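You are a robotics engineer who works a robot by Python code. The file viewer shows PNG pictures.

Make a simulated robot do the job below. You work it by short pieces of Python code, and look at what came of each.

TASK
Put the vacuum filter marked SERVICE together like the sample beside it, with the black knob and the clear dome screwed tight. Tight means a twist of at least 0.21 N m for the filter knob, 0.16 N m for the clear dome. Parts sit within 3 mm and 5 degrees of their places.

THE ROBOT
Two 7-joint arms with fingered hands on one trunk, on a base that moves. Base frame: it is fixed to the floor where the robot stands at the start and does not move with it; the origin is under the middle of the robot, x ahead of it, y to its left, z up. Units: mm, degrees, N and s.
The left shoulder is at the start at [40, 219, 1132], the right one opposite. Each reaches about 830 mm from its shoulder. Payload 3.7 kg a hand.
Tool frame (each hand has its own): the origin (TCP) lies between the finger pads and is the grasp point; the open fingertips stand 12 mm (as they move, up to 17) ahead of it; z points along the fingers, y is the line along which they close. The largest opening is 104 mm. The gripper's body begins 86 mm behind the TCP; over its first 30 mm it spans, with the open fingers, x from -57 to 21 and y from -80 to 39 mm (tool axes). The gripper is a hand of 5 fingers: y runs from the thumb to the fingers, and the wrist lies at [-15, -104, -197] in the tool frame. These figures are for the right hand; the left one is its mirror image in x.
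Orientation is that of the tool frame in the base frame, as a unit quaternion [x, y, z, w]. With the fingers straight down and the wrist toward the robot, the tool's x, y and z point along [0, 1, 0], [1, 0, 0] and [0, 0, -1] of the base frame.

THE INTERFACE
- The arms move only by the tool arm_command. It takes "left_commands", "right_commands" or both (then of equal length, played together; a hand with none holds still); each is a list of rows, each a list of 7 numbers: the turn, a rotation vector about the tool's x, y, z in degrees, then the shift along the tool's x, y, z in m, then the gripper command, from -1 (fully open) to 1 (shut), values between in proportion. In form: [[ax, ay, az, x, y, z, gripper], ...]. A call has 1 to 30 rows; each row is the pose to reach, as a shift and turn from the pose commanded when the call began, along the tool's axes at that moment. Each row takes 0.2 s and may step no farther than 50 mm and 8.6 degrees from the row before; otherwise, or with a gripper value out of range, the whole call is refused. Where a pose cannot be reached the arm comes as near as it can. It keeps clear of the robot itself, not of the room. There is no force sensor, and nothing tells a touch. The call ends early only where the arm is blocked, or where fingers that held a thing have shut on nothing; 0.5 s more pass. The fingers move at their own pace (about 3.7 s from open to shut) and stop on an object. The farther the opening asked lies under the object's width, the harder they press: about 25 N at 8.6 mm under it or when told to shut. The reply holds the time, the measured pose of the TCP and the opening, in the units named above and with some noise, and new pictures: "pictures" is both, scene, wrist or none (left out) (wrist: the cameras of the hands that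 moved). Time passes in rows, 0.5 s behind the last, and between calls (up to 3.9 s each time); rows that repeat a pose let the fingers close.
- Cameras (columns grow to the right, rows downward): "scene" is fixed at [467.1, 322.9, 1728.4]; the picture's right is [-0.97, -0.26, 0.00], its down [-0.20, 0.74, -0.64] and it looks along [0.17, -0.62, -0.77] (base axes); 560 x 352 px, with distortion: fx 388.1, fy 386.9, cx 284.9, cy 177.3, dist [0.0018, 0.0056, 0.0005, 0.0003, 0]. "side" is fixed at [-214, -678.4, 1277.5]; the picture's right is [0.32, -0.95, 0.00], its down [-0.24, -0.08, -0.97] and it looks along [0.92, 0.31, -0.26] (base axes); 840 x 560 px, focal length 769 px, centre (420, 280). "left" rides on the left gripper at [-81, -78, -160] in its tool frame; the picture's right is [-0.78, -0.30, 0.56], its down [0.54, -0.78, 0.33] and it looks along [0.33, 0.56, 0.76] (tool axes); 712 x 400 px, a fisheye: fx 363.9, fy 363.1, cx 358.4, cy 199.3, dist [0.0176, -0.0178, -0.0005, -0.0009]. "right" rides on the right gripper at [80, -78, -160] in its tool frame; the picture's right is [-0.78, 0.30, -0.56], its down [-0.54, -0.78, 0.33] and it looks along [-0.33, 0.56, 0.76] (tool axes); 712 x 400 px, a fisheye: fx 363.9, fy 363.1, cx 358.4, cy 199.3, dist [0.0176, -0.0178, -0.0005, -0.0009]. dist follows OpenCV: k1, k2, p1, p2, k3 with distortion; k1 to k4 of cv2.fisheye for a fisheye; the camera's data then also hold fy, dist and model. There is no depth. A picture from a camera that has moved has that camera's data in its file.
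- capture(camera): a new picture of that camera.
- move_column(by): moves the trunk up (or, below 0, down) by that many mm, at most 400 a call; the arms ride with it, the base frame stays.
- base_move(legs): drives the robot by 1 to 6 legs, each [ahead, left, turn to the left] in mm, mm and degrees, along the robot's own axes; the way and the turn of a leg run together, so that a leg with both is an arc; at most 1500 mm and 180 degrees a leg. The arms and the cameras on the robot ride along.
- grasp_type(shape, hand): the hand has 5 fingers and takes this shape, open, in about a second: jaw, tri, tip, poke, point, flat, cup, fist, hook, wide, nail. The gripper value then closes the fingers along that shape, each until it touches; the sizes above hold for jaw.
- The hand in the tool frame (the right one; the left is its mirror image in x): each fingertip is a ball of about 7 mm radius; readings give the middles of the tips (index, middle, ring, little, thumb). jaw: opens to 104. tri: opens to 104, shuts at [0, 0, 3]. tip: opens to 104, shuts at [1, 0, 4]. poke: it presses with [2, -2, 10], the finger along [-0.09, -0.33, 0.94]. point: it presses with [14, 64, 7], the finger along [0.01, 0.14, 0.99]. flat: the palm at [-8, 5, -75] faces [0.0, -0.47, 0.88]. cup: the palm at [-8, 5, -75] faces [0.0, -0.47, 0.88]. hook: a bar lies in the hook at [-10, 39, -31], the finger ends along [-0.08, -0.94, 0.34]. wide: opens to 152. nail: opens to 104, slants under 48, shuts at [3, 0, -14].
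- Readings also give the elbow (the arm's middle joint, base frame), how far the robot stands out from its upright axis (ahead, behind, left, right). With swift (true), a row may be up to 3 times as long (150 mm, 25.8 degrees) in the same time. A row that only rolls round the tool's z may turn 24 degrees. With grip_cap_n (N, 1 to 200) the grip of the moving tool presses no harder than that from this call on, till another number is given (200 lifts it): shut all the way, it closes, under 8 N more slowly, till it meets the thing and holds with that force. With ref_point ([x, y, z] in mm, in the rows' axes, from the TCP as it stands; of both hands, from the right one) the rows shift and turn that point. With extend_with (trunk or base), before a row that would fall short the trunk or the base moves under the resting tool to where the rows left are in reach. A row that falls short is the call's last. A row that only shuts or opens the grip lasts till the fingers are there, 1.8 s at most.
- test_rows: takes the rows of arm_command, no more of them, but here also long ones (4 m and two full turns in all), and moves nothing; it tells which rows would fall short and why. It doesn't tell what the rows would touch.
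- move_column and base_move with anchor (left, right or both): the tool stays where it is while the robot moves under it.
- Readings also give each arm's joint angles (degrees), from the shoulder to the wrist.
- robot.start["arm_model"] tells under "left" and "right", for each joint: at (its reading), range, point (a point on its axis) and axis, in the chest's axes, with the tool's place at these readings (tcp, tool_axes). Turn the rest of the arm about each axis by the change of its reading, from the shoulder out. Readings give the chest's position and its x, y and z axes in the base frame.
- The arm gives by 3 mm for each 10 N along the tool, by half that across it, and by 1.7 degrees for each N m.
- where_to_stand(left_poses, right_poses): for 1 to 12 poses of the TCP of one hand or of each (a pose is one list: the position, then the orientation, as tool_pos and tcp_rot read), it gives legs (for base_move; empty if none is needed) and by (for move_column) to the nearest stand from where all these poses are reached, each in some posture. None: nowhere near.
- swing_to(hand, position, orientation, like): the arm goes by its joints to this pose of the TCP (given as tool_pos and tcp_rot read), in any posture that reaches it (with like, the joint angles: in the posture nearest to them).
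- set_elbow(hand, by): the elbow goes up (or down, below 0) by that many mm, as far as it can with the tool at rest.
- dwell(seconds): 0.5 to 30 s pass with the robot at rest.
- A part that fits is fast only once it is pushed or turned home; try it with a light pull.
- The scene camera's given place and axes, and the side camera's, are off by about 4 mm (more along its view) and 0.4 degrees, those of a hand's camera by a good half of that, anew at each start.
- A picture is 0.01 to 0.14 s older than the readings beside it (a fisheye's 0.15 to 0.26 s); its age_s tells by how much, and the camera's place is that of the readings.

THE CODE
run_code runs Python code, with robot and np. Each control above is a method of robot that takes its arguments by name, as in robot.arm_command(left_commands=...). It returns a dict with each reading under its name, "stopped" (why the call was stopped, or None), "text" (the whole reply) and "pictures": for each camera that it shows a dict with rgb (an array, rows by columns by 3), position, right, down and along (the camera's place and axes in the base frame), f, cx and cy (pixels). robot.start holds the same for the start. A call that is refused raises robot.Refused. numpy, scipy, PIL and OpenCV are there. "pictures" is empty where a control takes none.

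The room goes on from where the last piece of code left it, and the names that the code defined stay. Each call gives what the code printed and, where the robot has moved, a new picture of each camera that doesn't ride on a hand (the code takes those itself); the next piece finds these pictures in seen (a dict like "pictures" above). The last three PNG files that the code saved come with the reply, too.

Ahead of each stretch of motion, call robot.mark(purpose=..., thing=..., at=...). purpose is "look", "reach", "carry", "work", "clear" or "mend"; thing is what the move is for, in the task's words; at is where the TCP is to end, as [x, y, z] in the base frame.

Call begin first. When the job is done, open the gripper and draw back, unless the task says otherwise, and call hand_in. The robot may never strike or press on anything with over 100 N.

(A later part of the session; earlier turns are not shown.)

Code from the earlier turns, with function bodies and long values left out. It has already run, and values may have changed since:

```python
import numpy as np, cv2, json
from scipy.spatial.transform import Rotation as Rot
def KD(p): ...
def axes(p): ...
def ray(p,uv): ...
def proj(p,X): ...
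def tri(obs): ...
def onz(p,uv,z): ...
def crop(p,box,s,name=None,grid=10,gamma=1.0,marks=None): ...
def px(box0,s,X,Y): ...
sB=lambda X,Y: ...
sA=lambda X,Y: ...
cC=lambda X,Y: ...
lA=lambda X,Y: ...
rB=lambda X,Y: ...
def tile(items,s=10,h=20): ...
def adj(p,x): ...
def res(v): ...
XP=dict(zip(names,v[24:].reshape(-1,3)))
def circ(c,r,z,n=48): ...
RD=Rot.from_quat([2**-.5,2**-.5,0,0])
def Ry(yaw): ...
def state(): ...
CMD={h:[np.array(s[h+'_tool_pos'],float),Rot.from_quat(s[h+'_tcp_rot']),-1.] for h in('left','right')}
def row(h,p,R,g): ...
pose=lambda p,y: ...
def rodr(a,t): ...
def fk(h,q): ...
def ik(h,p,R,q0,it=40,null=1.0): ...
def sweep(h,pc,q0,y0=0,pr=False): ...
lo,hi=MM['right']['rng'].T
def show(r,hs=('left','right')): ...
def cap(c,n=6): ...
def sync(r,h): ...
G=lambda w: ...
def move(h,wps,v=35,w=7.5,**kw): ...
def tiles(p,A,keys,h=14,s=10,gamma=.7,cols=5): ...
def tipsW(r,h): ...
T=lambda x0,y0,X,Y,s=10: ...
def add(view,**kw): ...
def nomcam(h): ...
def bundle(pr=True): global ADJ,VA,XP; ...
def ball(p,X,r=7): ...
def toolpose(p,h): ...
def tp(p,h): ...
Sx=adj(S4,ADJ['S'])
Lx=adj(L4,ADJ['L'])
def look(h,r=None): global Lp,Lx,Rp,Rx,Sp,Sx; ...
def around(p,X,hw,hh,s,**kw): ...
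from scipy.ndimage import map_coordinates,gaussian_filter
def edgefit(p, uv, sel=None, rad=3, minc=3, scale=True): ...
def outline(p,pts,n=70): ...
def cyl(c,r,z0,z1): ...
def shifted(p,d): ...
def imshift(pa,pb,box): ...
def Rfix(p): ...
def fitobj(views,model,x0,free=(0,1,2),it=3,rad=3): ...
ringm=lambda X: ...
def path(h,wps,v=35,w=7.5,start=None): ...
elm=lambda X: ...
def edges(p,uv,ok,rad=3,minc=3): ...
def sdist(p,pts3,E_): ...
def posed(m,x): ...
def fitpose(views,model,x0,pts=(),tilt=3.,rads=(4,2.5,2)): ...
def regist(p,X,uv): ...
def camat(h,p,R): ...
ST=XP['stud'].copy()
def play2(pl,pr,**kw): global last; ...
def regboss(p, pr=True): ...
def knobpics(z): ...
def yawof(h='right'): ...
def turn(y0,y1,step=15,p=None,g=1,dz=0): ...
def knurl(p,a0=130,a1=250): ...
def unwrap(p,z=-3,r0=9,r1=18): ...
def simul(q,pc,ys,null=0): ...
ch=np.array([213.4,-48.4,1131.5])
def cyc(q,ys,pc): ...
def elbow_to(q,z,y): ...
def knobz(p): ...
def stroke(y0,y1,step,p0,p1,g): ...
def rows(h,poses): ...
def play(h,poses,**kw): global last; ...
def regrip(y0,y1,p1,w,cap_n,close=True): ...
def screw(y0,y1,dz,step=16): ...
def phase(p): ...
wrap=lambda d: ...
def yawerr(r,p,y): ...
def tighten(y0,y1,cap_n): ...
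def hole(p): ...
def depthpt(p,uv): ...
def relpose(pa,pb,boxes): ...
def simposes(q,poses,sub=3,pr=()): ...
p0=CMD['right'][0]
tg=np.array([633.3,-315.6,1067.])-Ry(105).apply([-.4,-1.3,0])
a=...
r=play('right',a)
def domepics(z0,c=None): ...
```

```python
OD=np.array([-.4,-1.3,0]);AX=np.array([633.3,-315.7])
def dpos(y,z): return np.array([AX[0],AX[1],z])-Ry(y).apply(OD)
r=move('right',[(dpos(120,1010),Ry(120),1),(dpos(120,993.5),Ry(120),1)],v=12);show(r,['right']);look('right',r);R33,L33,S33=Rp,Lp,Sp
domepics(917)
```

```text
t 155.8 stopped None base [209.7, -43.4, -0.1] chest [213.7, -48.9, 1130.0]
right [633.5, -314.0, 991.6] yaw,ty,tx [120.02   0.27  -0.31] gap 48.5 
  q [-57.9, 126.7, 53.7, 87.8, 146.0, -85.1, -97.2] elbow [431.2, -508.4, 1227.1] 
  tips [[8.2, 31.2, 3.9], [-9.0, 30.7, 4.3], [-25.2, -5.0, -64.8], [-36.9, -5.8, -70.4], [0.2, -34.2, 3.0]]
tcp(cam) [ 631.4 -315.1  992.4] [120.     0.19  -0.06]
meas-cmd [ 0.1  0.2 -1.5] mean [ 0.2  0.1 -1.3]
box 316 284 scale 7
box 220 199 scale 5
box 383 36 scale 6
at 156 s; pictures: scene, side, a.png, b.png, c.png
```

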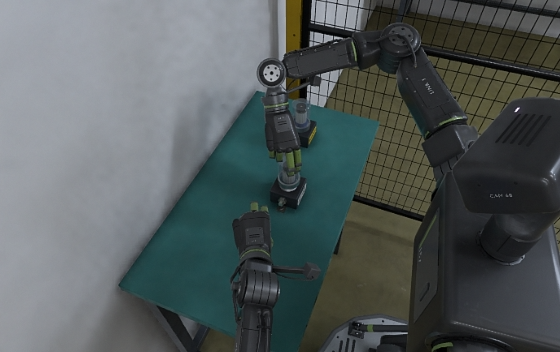

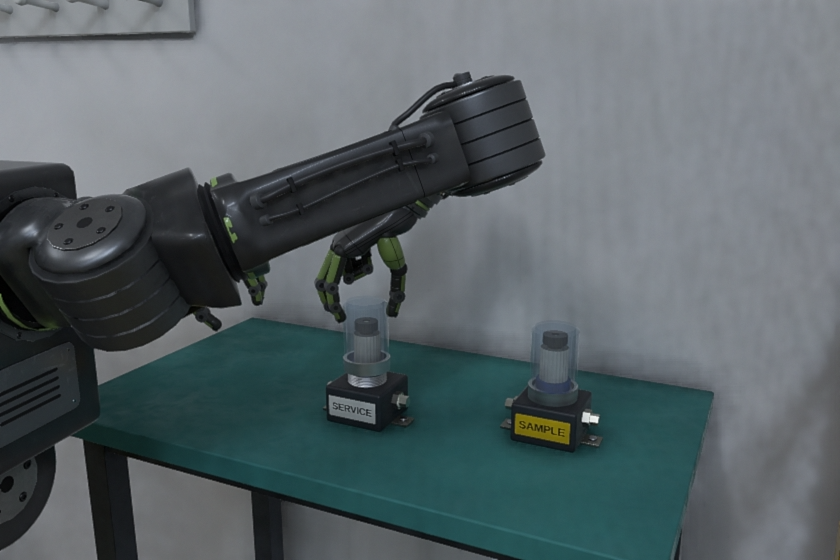

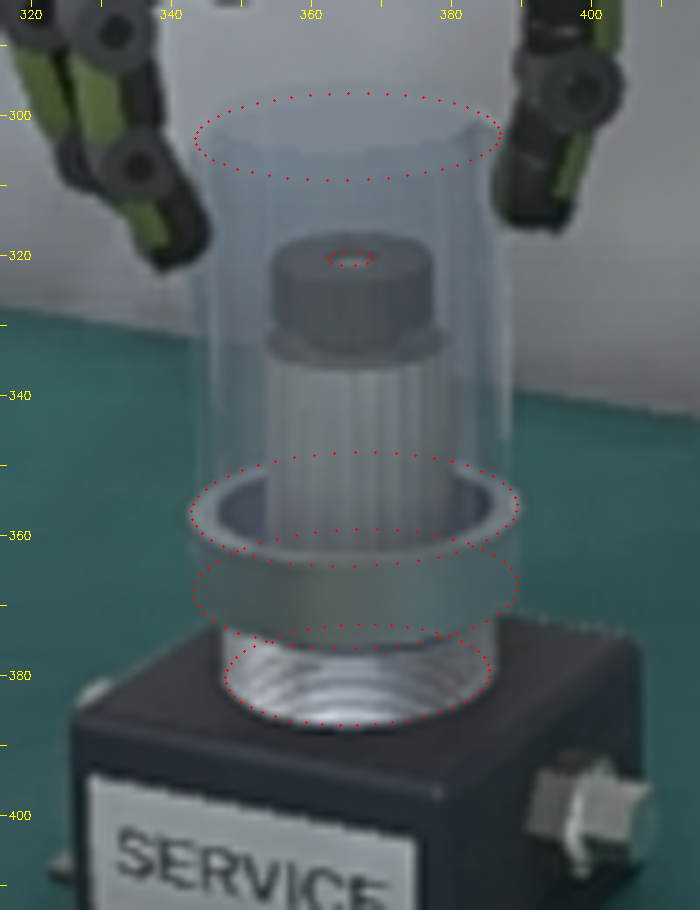

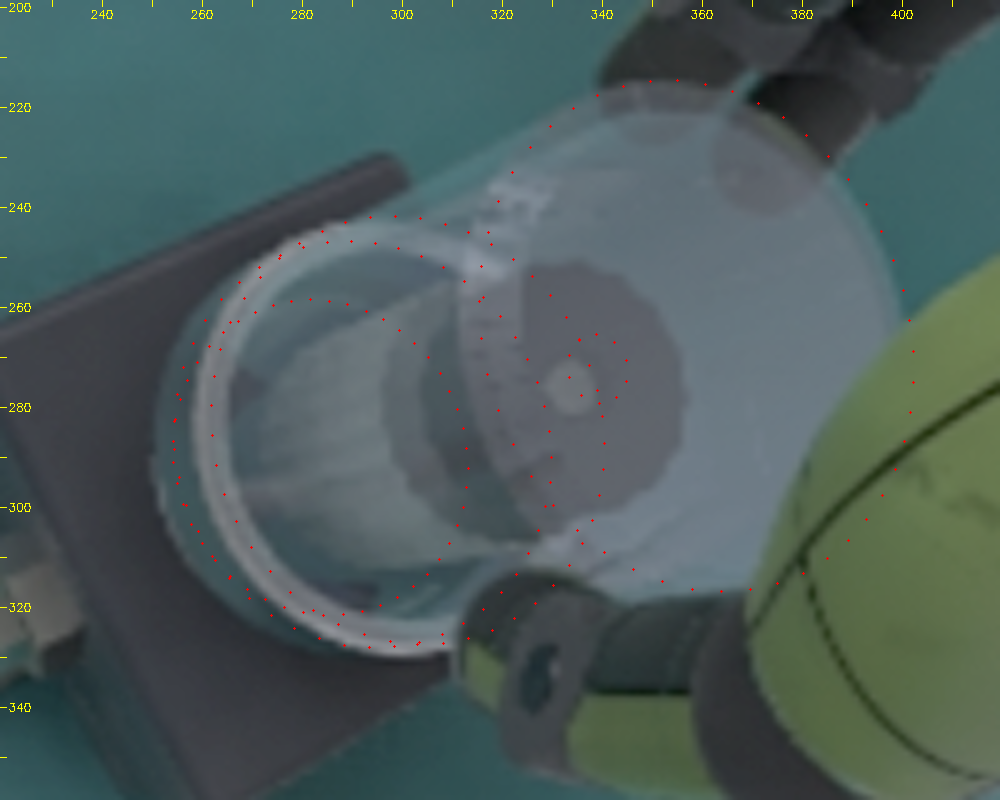

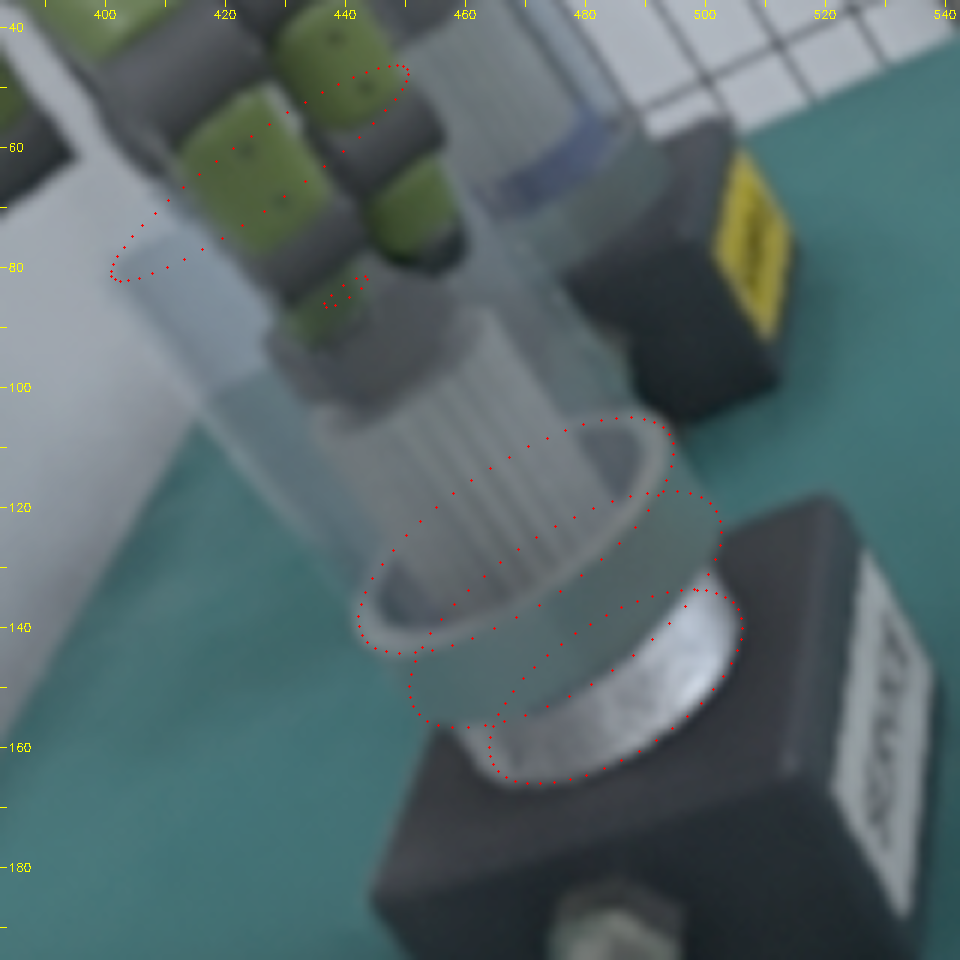

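```python
AX+= [.15,-.35]
def domez(p,z0):
    # height of the dome's lower rim from the bright top of its collar (near arc) in the side picture
    q=regS;g=p['rgb'].astype(float)[...,0];zs=np.arange(z0-7,z0+7,.05);t=np.radians(np.r_[np.arange(203-80,203-35,3),np.arange(203+35,203+80,3)])
    sc=[]
    for z in zs:
        uv=proj(q,np.c_[ST[0]+27.3*np.cos(t),ST[1]+27.3*np.sin(t),np.full(len(t),z+15.5)])
        f=lambda d:map_coordinates(g,[uv[:,1]+d,uv[:,0]],order=1).mean();sc.append(f(0)-(f(1.8)+f(-1.8))/2)
    sc=gaussian_filter(np.array(sc),6);return round(float(zs[np.argmax(sc)]),2),round(float(sc.max()),1)
regS=VA['S'];zb0=domez(S33,917);print(zb0);zc=993.5
_st=ST.copy();ST=XP['sknob'].copy();print('sample',domez(S33,900));ST=_st
for dz in(8,3,3):
    zc-=dz;Sprev=Sp
    r=move('right',[(dpos(120,zc),Ry(120),1)],v=2.5);look('right',r)
    zb=domez(Sp,zb0[0]-(993.5-zc)+2);lag=zb[0]-(zb0[0]-(993.5-zc));print(zc,zb,'lag',round(lag,2),r['right_fingertips'])
    if r['stopped'] is not None or lag>1.3: break
domepics(zb[0])
```

```text
(917.15, 22.6)
sample (901.25, 13.7)
tcp(cam) [ 633.2 -315.1  983.3] [119.96   0.13  -0.11]
meas-cmd [ 0.7  0.3 -1.2] mean [ 0.3  0.1 -1.3]
985.5 (909.05, 25.9) lag -0.1 [[8.2, 31.2, 3.9], [-9.0, 30.7, 4.3], [-25.2, -5.0, -64.8], [-36.9, -5.8, -70.4], [0.2, -34.2, 3.0]]
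tcp(cam) [ 631.3 -314.9  983.7] [119.94   0.11  -0.08]
meas-cmd [-1.   0.3  0.6] mean [ 0.   0.2 -0.9]
982.5 (907.15, 24.9) lag 1.0 [[8.2, 31.2, 3.9], [-9.2, 30.9, 4.0], [-25.2, -5.0, -64.8], [-36.9, -5.8, -70.4], [0.2, -34.2, 3.0]]
tcp(cam) [ 632.  -314.6  982.3] [119.91   0.05  -0.03]
meas-cmd [0.  0.1 3.1] mean [ 0.   0.2 -0.1]
979.5 (907.1, 25.3) lag 3.95 [[8.2, 31.2, 3.9], [-9.2, 30.9, 4.0], [-25.2, -5.0, -64.8], [-36.9, -5.8, -70.4], [0.2, -34.2, 3.0]]
box 316 291 scale 7
box 219 198 scale 5
box 388 44 scale 6
at 159 s; pictures: scene, side, a.png, b.png, c.png
```

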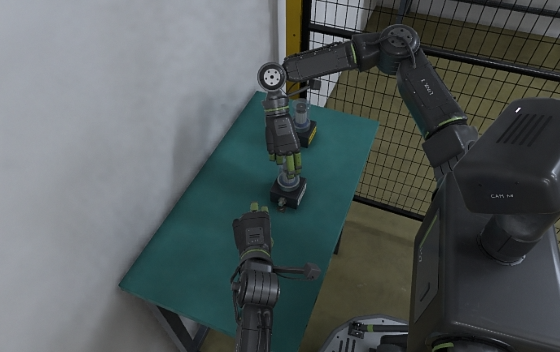

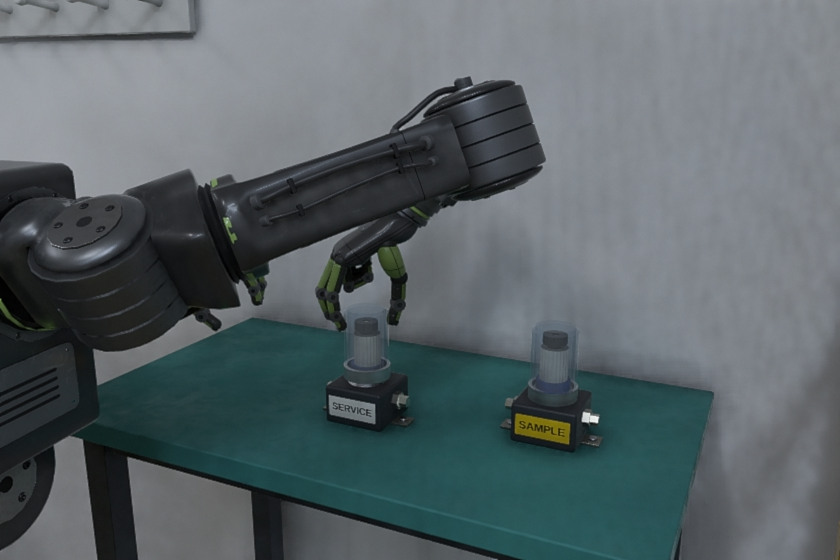

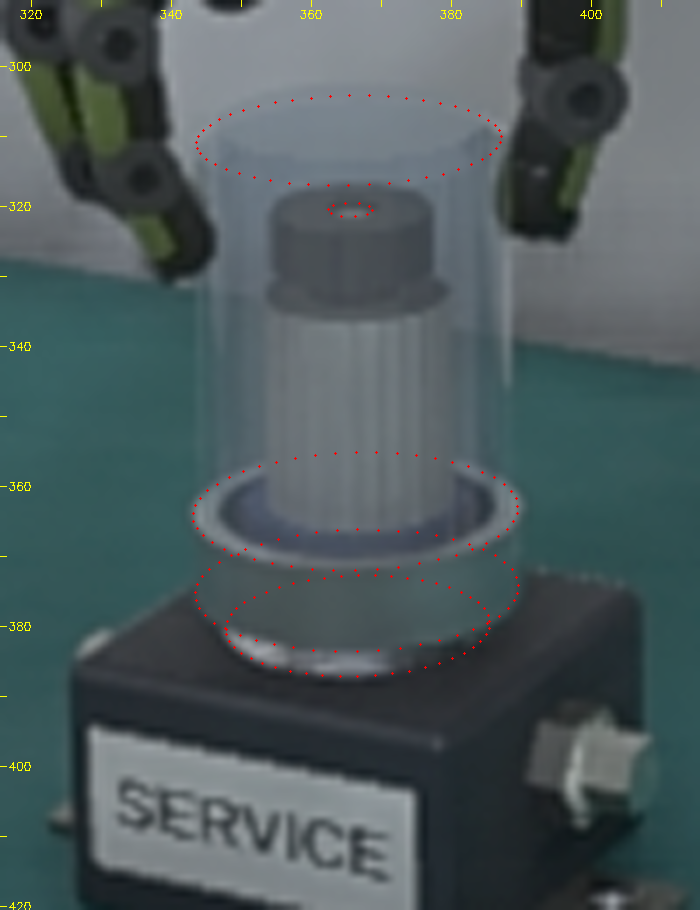

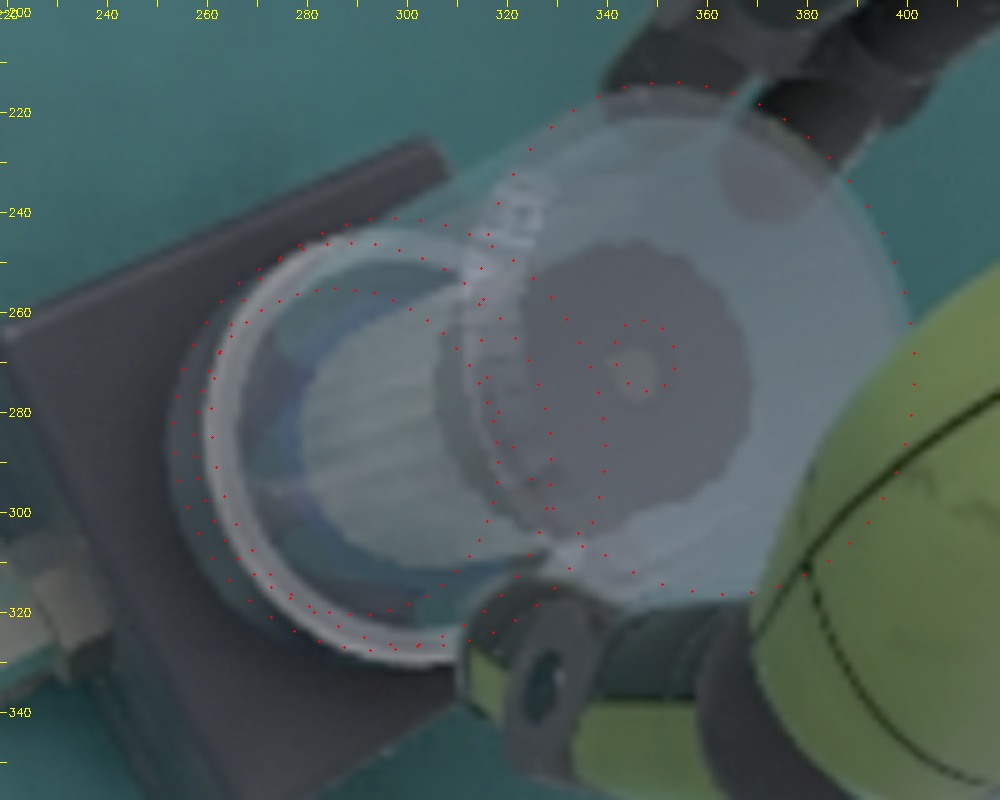

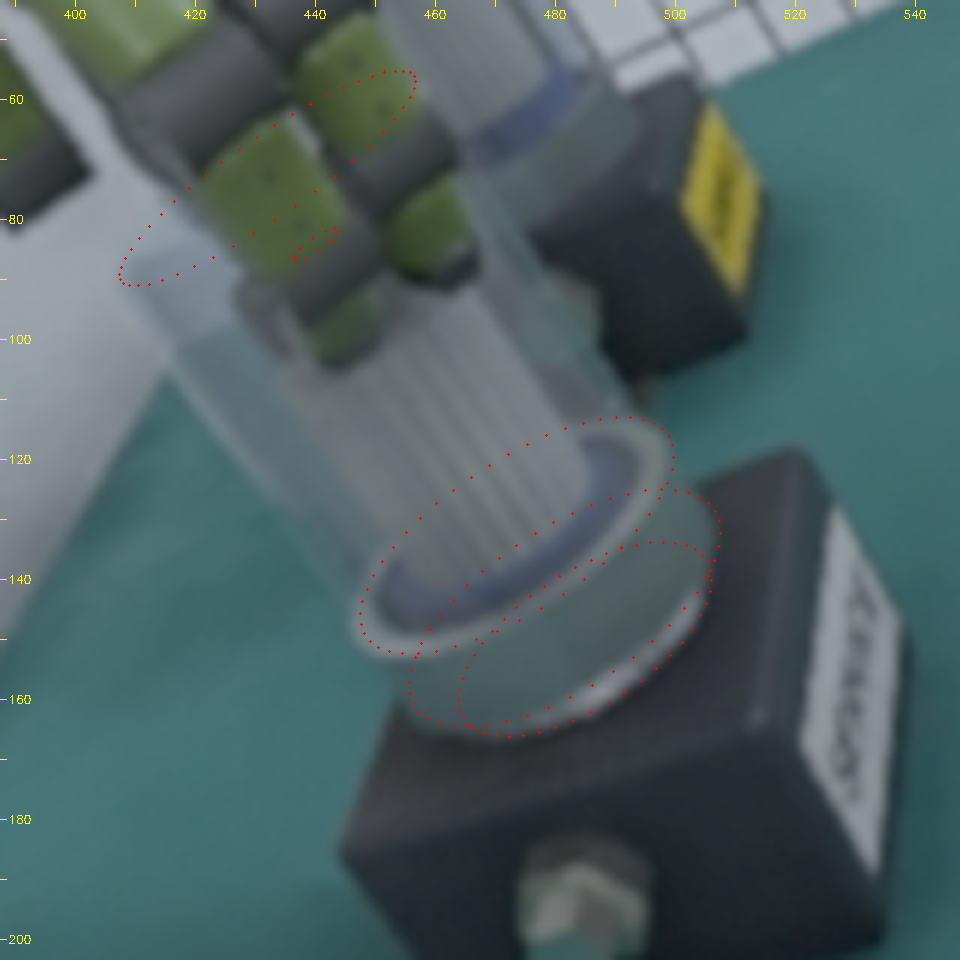

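```python
robot.mark(purpose='work',thing='clear dome',at=[633,-314,977])
R34=Rp
def dturn(y0,y1,z,step=15,ys=None,**kw):
    # roll about the dome's axis
    global last
    if ys is None: ys=[(x[1]*RD.inv()).as_euler('zyx',degrees=True)[0] for x in stroke(y0,y1,step,0,[0,0,0],1)]
    poses=[[dpos(y,z),Ry(y),1] for y in ys]
    t=robot.test_rows(right_commands=rows('right',poses))['text'];assert 'fall short' not in t,t
    sh=CMD['right'][1].inv().apply(dpos(y0,z)-CMD['right'][0])/1000
    rw=[[0,0,y0-y,*[round(float(a),6) for a in sh],1] for y in ys]
    try: last=robot.arm_command(right_commands=rw,ref_point=list(OD),**kw)
    except robot.Refused as e:
        print('refused',e);return play('right',[[dpos((x[1]*RD.inv()).as_euler('zyx',degrees=True)[0],z),x[1],1] for x in turn(y0,y1,8.3)],**kw)
    if last['stopped'] is not None: print('STOPPED',last['text']);sync(last,'right')
    else: CMD['right']=poses[-1]
    return last
r=dturn(120,-80,979.8,13);show(r,['right']);look('right',r);zb=domez(Sp,905);print(zb,yawerr(r,Rp,-80));domepics(zb[0])
```

```text
t 162.4 stopped None base [209.7, -43.4, -0.1] chest [212.4, -48.2, 1131.2]
right [635.8, -315.9, 982.3] yaw,ty,tx [-79.79  -0.11   0.01] gap 49.5 
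  q [-47.5, 144.0, 46.6, 116.5, 93.4, -93.9, 145.6] elbow [455.3, -442.3, 1302.5] 
  tips [[10.2, 31.5, 3.7], [-9.1, 31.1, 2.8], [-25.2, -5.0, -64.8], [-37.4, -5.3, -70.8], [0.2, -34.2, 3.0]]
tcp(cam) [ 633.4 -316.8  980.9] [-79.7   -0.    -0.09]
meas-cmd [0.5 0.9 1.8] mean [0.1 0.4 0.4]
(906.0, 23.8) (np.float64(0.21), np.float64(0.3))
box 316 292 scale 7
box 217 201 scale 5
box 388 46 scale 6
at 162 s; pictures: scene, side, a.png, b.png, c.png
```

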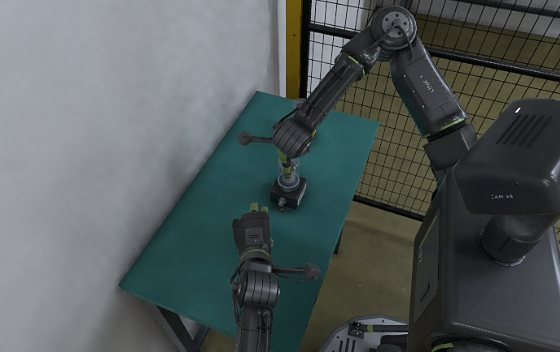

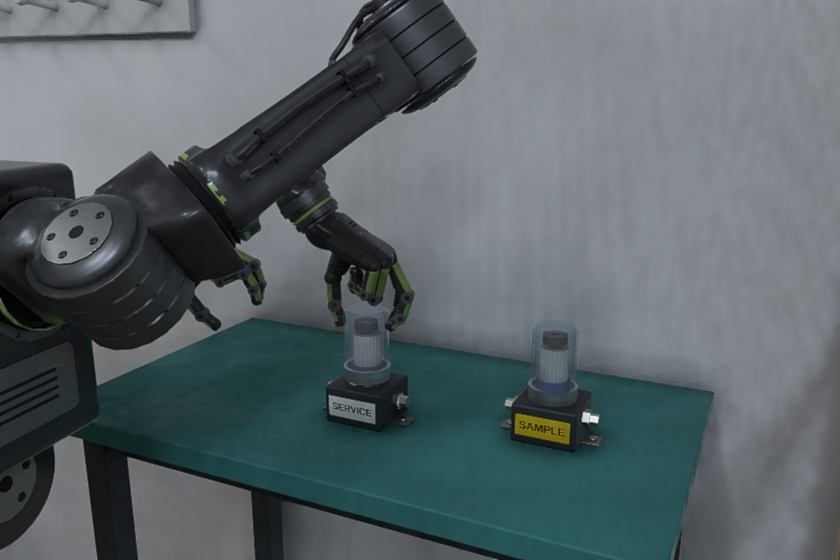

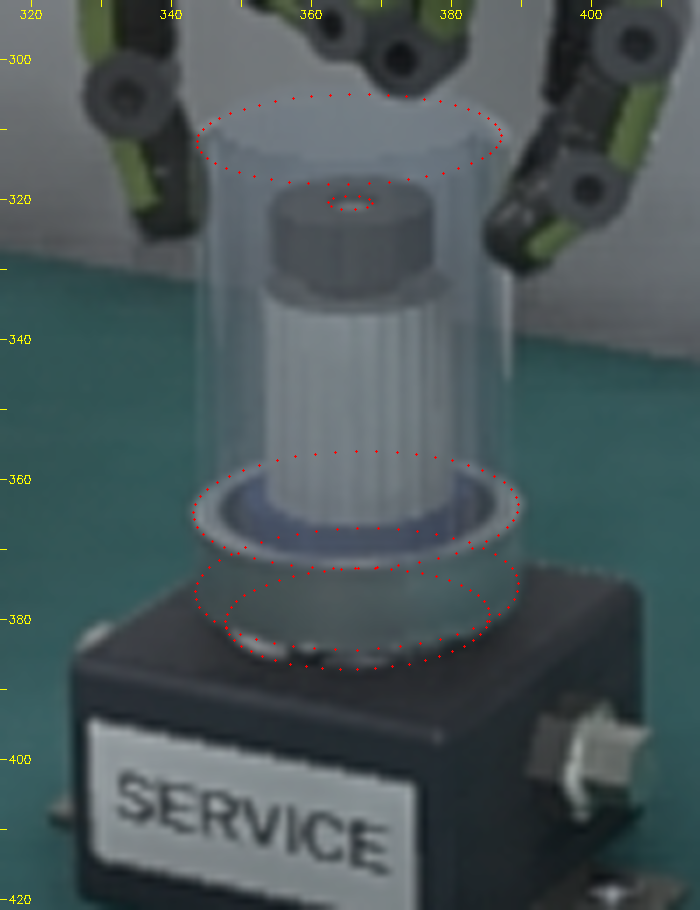

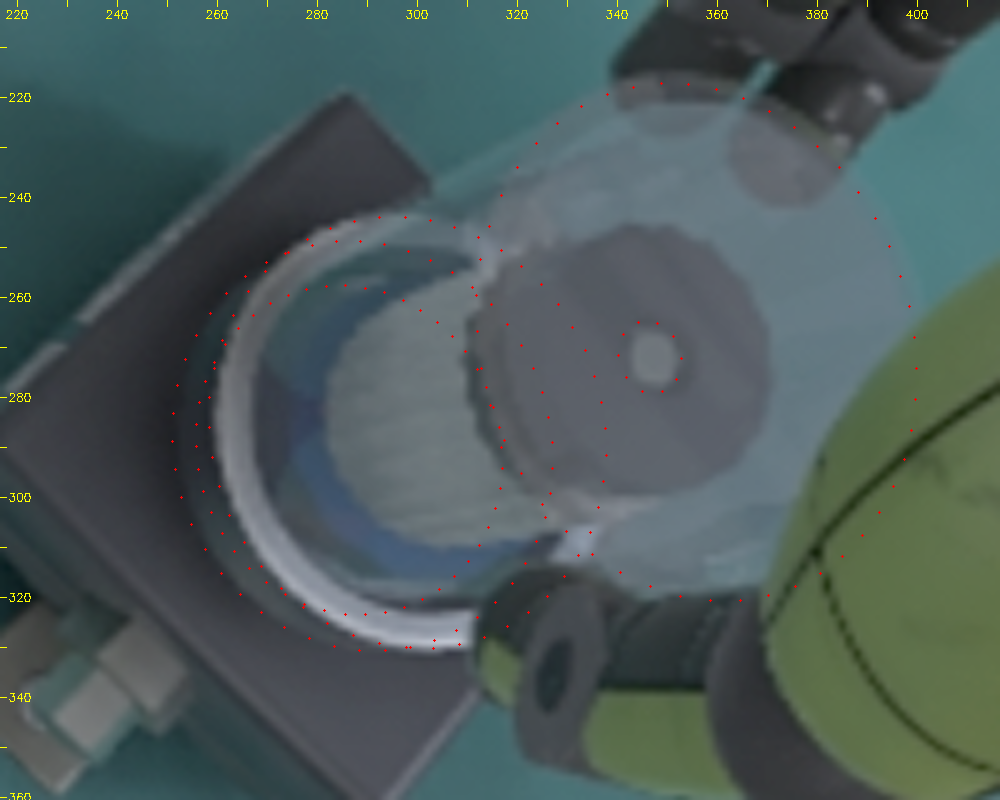

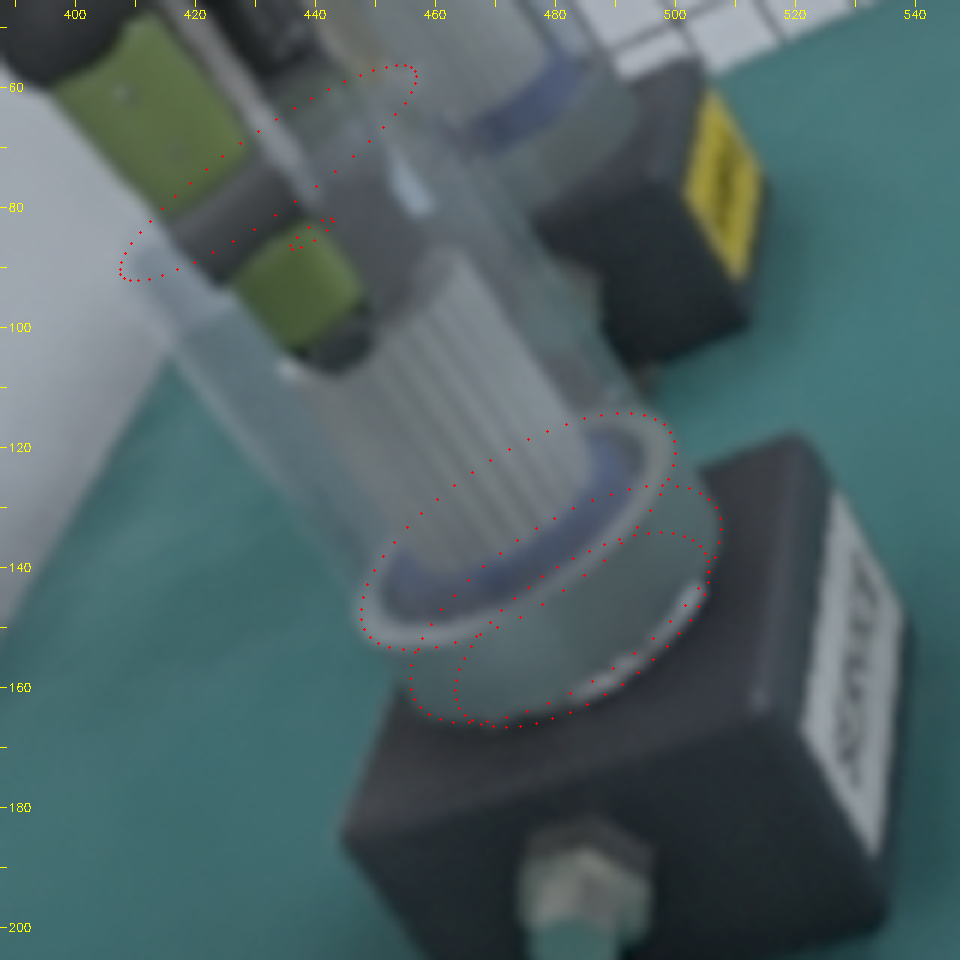

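```python
dtot=200;DS=[(200,zb,Sp,Rp)]
for k in range(4):
    z0=zb[0];zc=z0+75.6
    r=regrip(-80,120,dpos(120,zc),70,10);look('right',r);print(r['right_joint angles'],r['right_finger_gap'],domez(Sp,z0))
    if r['stopped'] is not None or r['right_elbow'][2]>1236 or not 45<r['right_finger_gap']<56: break
    r=dturn(120,-80,zc-1.2,16);look('right',r);dtot+=200;zb=domez(Sp,z0);ye=yawerr(r,Rp,-80);DS.append((dtot,zb,Sp,Rp))
    print(dtot,zb,'sank',round(z0-zb[0],2),ye,r['right_finger_gap'],np.array(r['right_fingertips'])[[0,1,4]].tolist())
    if r['stopped'] is not None or z0-zb[0]<.75 or np.mean(ye)>.45 or zb[0]<902.2: break
show(r,['right']);domepics(zb[0])
```

```text
tcp(cam) [ 632.8 -314.9  980.7] [120.03   0.07   0.04]
meas-cmd [ 0.4  0.5 -1. ] mean [0.1 0.4 0.3]
[-59.0, 126.6, 53.0, 88.1, 145.7, -83.7, -98.4] 50.2 (906.0, 23.9)
tcp(cam) [ 633.2 -317.4  978.6] [-79.96  -0.11   0.02]
meas-cmd [-0.4  0.3 -1.6] mean [0.  0.4 0.3]
400 (904.9, 23.9) sank 1.1 (np.float64(0.1), np.float64(0.04)) 49.3 [[10.2, 31.5, 3.7], [-9.1, 31.0, 3.7], [0.2, -34.2, 3.0]]
tcp(cam) [ 633.6 -314.8  978.6] [120.08   0.08  -0.15]
meas-cmd [ 1.1  0.5 -2.1] mean [0.1 0.4 0.1]
[-58.9, 126.8, 52.5, 88.2, 145.7, -83.3, -98.4] 49.8 (904.9, 24.3)
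tcp(cam) [ 633.6 -315.7  977.5] [-79.7   -0.19  -0.2 ]
meas-cmd [-0.3  0.9 -1.4] mean [ 0.2  0.5 -0.2]
600 (903.8, 21.6) sank 1.1 (np.float64(0.1), np.float64(0.3)) 48.6 [[8.8, 30.8, 3.9], [-9.1, 31.0, 3.7], [0.6, -34.2, 3.0]]
tcp(cam) [ 633.6 -314.   977. ] [120.02   0.19  -0.07]
meas-cmd [ 1.2  1.3 -1.3] mean [ 0.4  0.7 -0.9]
[-59.9, 126.4, 53.9, 88.1, 145.1, -83.6, -98.0] 50.0 (903.7, 22.4)
tcp(cam) [ 633.9 -317.1  977. ] [-79.71  -0.25  -0.28]
meas-cmd [ 0.4  0.2 -1.3] mean [ 0.4  0.6 -1.5]
800 (902.65, 20.6) sank 1.15 (np.float64(0.21), np.float64(0.29)) 49.5 [[8.8, 30.3, 4.1], [-9.1, 31.0, 3.7], [0.6, -34.2, 3.0]]
tcp(cam) [ 631.3 -314.5  975.7] [119.79   0.1    0.14]
meas-cmd [ 0.   0.4 -1.9] mean [ 0.3  0.6 -1.6]
[-59.4, 126.5, 52.7, 88.4, 145.7, -82.9, -98.6] 49.5 (902.6, 20.9)
tcp(cam) [ 634.9 -316.6  975.4] [-80.07  -0.05  -0.07]
meas-cmd [ 0.5  0.9 -0.8] mean [ 0.5  0.7 -1.5]
1000 (901.55, 15.9) sank 1.1 (np.float64(-0.13), np.float64(-0.07)) 49.1 [[9.1, 30.0, 3.4], [-9.1, 31.0, 3.7], [-0.1, -34.2, 2.9]]
t 197.6 stopped None base [209.7, -43.4, -0.1] chest [211.7, -47.5, 1131.0]
right [634.3, -316.1, 977.2] yaw,ty,tx [-80.13  -0.23   0.02] gap 49.1 
  q [-47.9, 144.3, 46.2, 116.7, 93.2, -93.5, 146.6] elbow [458.5, -440.8, 1299.1] 
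  tips [[9.1, 30.0, 3.4], [-9.1, 31.0, 3.7], [-25.2, -5.4, -64.6], [-36.7, -6.4, -71.1], [-0.1, -34.2, 2.9]]
box 316 295 scale 7
box 220 202 scale 5
box 392 49 scale 6
at 198 s; pictures: scene, side, a.png, b.png, c.png
```

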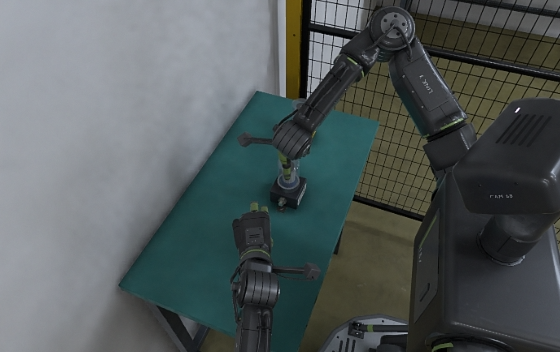

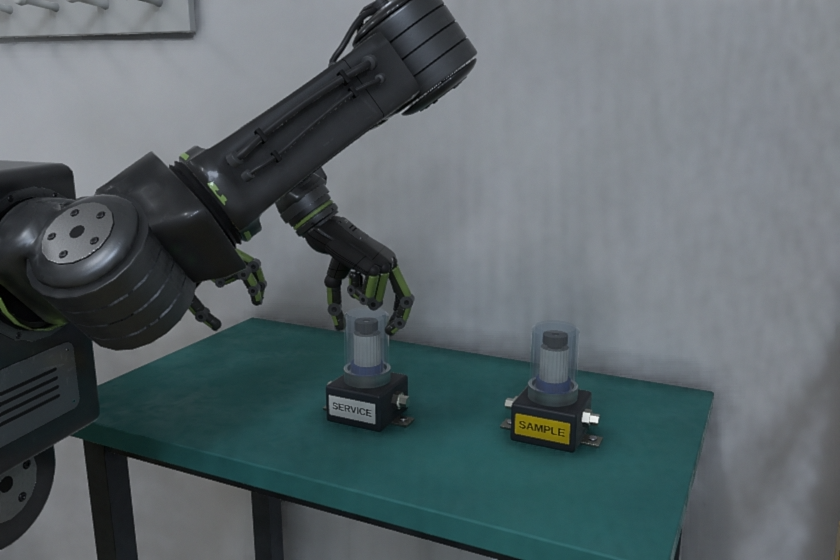

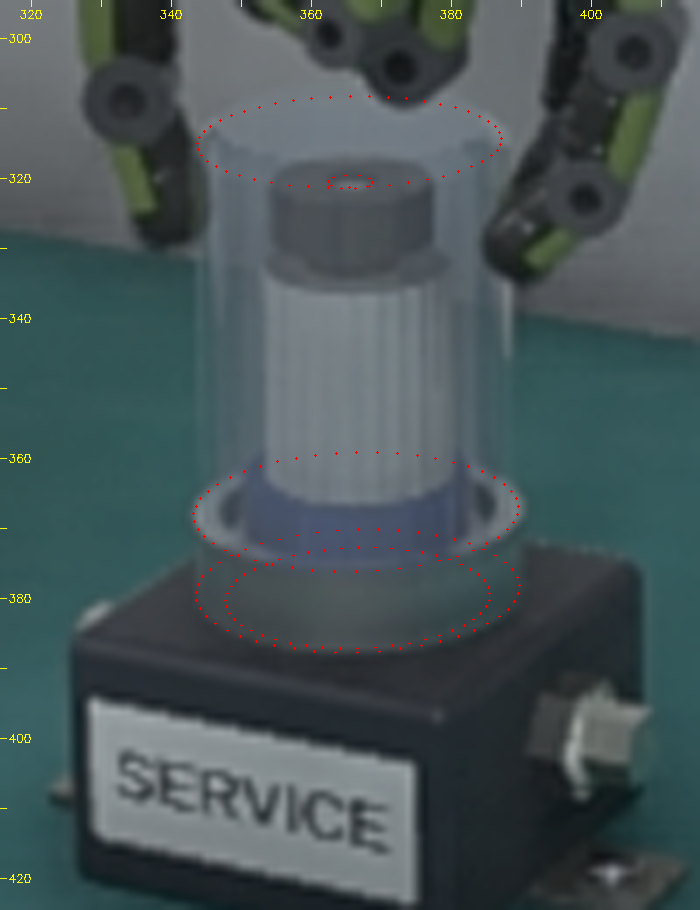

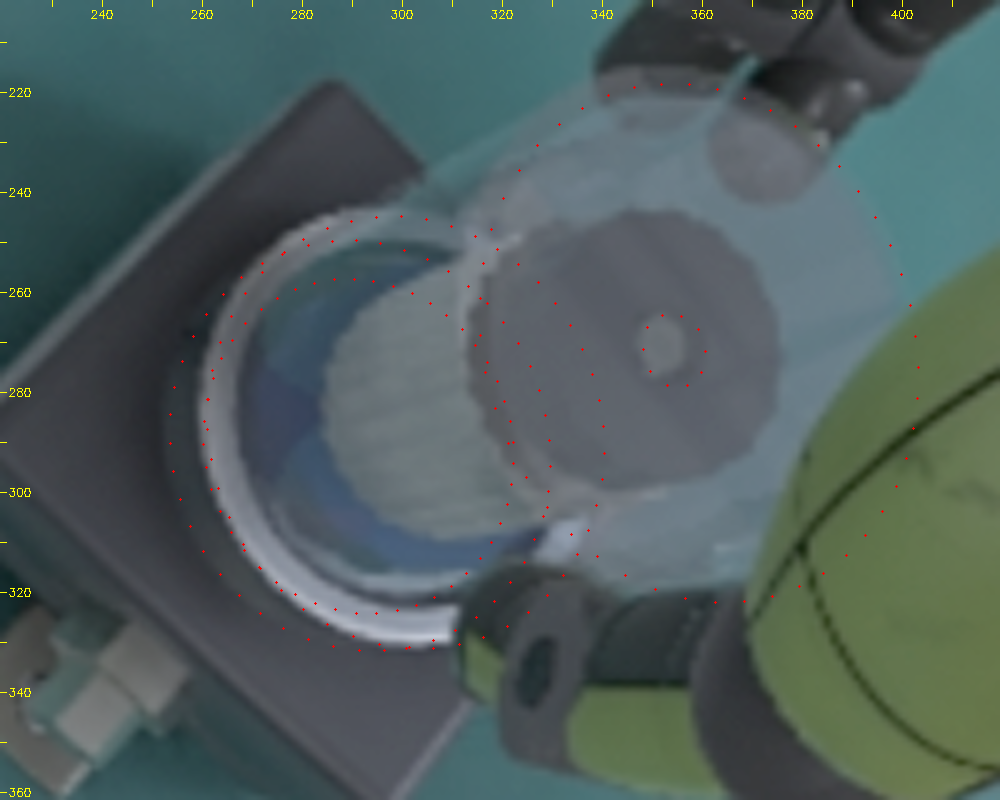

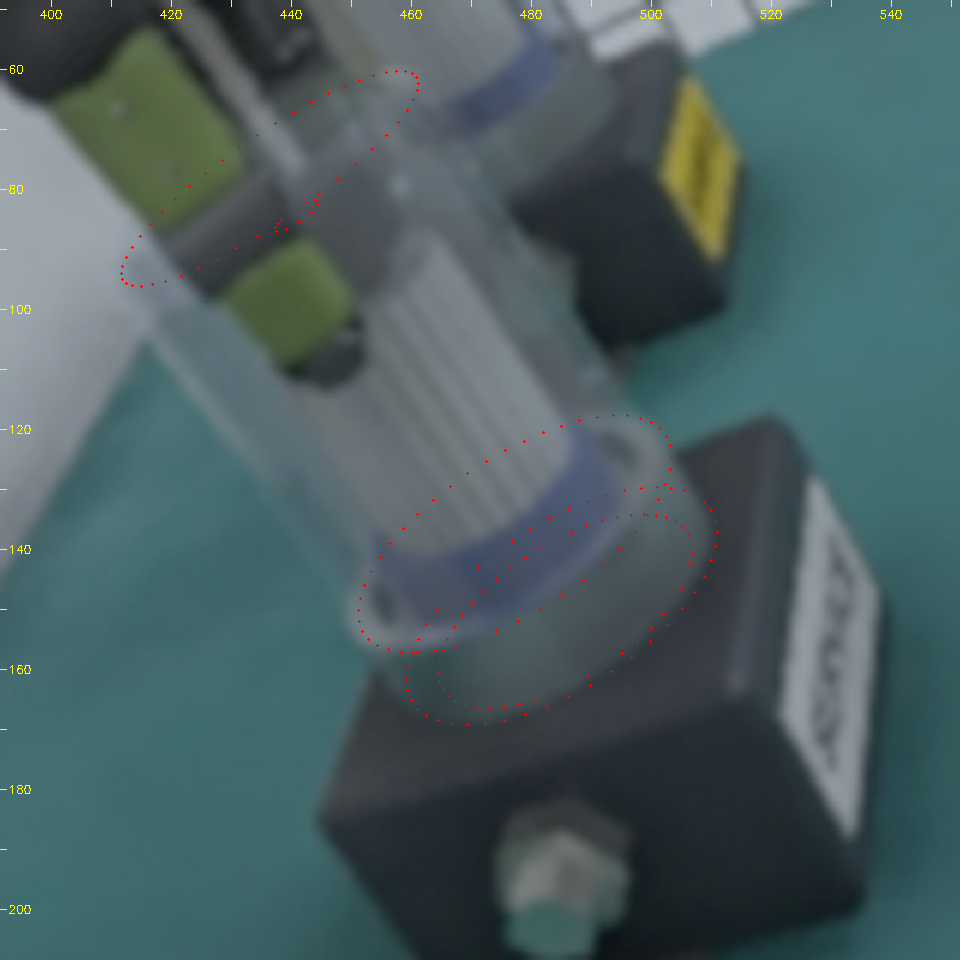

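```python
zc=zb[0]+75.6
r=regrip(-80,120,dpos(120,zc),70,14);look('right',r);print(r['right_joint angles'],r['right_finger_gap'],yawerr(r,Rp,120))
assert r['stopped'] is None and r['right_elbow'][2]<1236
y=120;TD=[]
for y1 in(45,25,8,-7,-22,-37,-52,-67):
    ys=None if y-y1>30 else [y+(y1-y)*k for k in(.3,.62,.88,.98,1)]
    r=dturn(y,y1,zc-.5,15,ys=ys);y=y1;look('right',r);ye=yawerr(r,Rp,y);zb=domez(Sp,901);TD.append((y,r,Rp,Sp))
    print(y,ye,zb,r['right_finger_gap'],np.array(r['right_fingertips'])[[0,1,4]].tolist())
    if r['stopped'] is not None or np.mean(ye)>.5: break
domepics(zb[0])
```

```text
tcp(cam) [ 632.3 -314.5  976.2] [120.04  -0.06   0.12]
meas-cmd [ 0.5  0.7 -0.7] mean [ 0.4  0.7 -1.2]
[-59.8, 126.4, 53.3, 88.2, 145.3, -83.1, -98.7] 48.1 (np.float64(0.02), np.float64(0.04))
tcp(cam) [ 633.4 -313.1  974.3] [45.56  0.1   0.16]
meas-cmd [-0.1  1.8 -2. ] mean [ 0.4  0.9 -1.3]
45 (np.float64(0.59), np.float64(0.56)) (901.2, 15.8) 47.5 [[9.7, 29.8, 4.0], [-9.1, 31.0, 3.7], [-2.6, -33.2, 2.5]]
box 316 296 scale 7
box 219 199 scale 5
box 392 50 scale 6
at 205 s; pictures: scene, side, a.png, b.png, c.png
```

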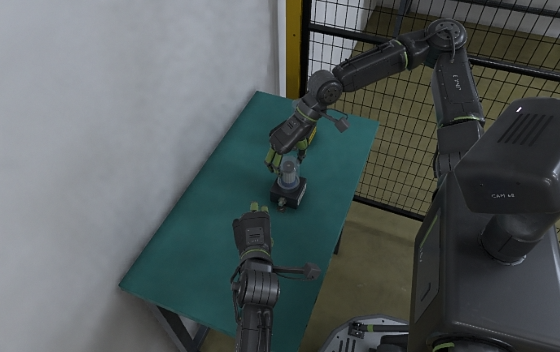

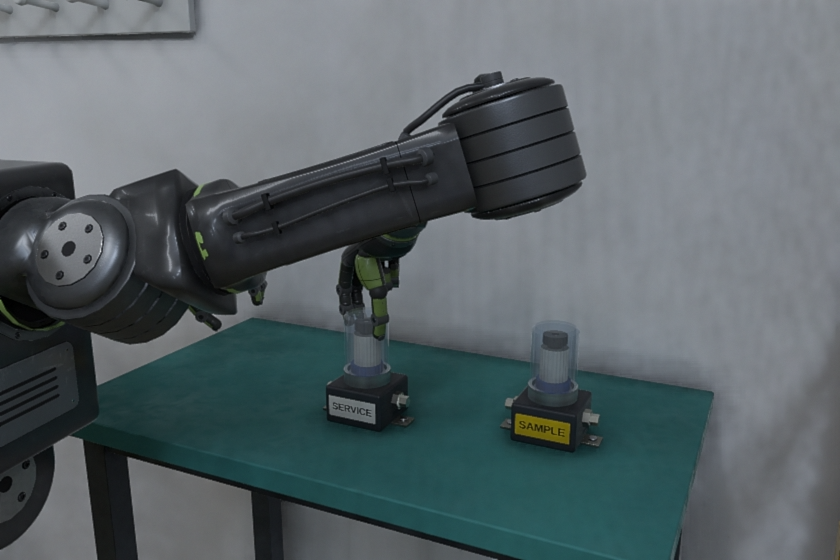

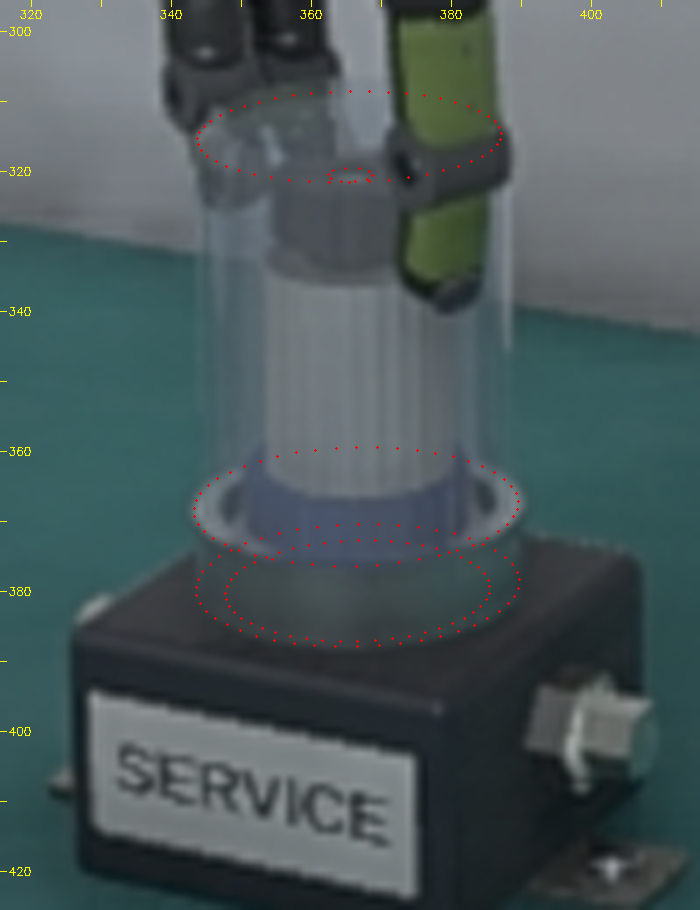

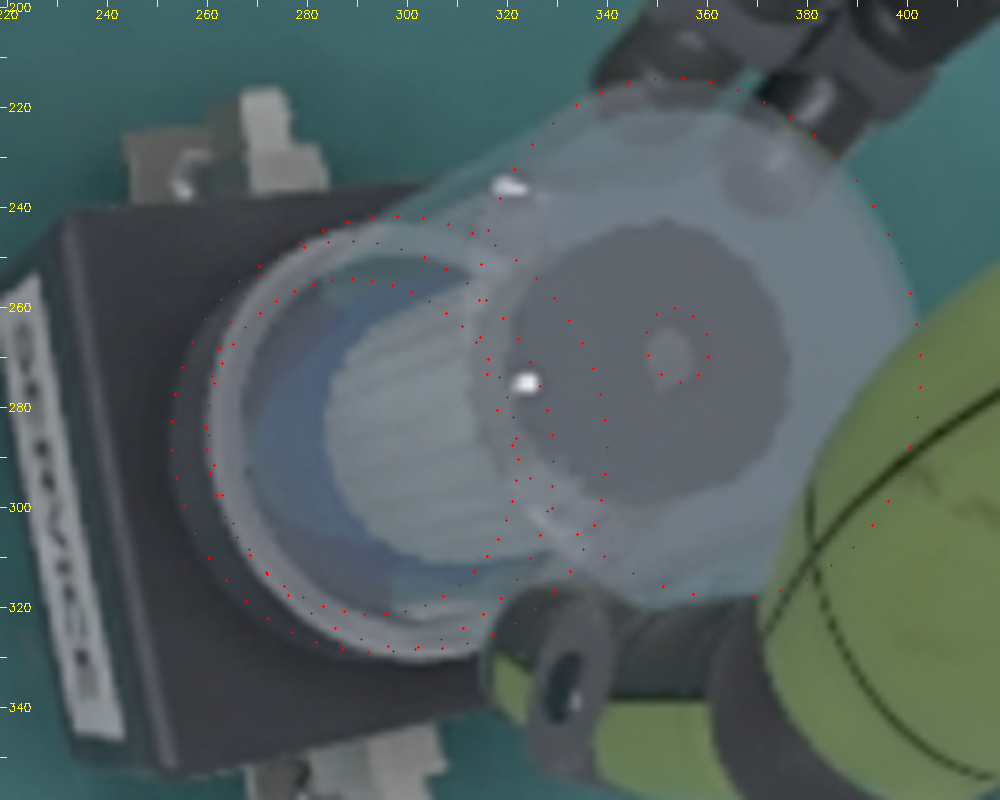

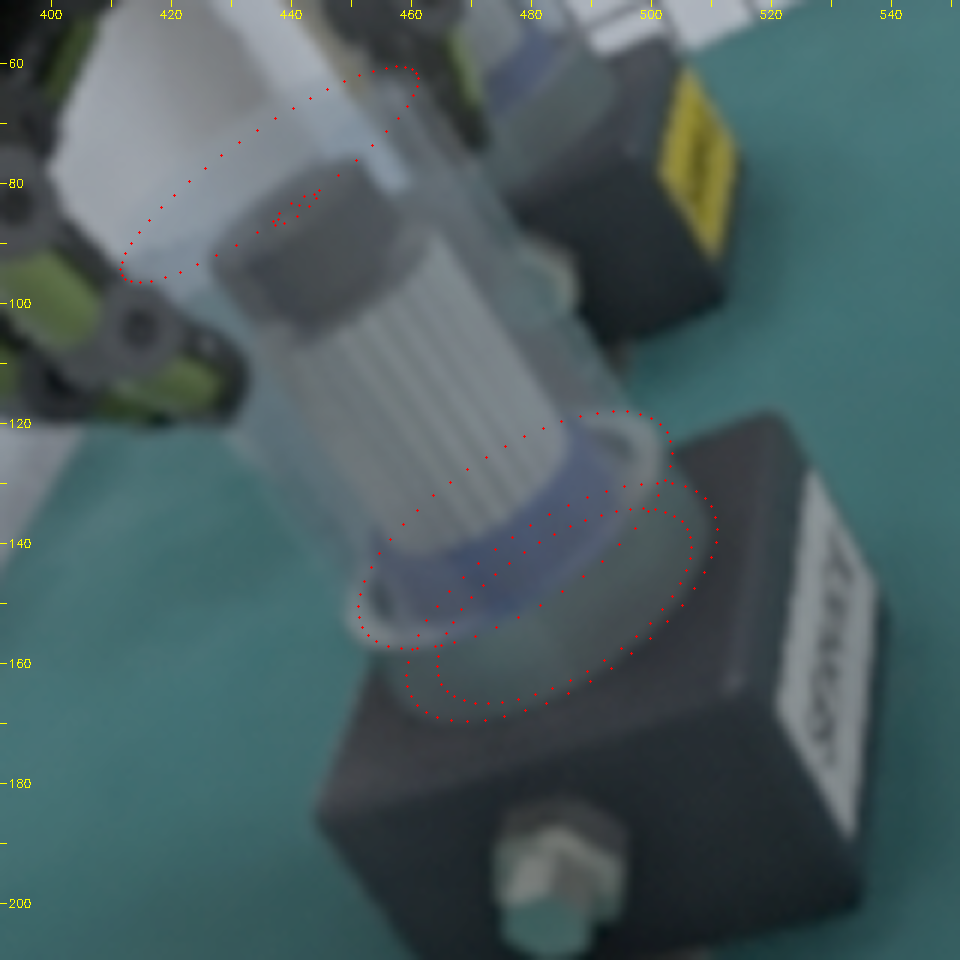

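```python
y1=35
r=dturn(y,y1,zc-.5,ys=[y+(y1-y)*k for k in(.3,.62,.88,.98,.998,1)]);y=y1;look('right',r);ye=yawerr(r,Rp,y);zb=domez(Sp,901);TD.append((y,r,Rp,Sp))
print(y,ye,zb,r['right_finger_gap'],np.array(r['right_fingertips'])[[0,1,4]].tolist());Rload=Rp
crop(Rp,(0,0,712,400),2,'a.png',grid=20,gamma=.7);
```

```text
tcp(cam) [ 634.1 -313.9  974.8] [35.72  0.18  0.2 ]
meas-cmd [ 0.3  1.5 -1.7] mean [ 0.3  0.9 -1.4]
35 (np.float64(0.64), np.float64(0.72)) (901.15, 15.4) 47.5 [[9.1, 29.7, 5.0], [-9.1, 31.0, 3.7], [-1.8, -33.6, 2.8]]
at 206 s; pictures: scene, side, a.png
```

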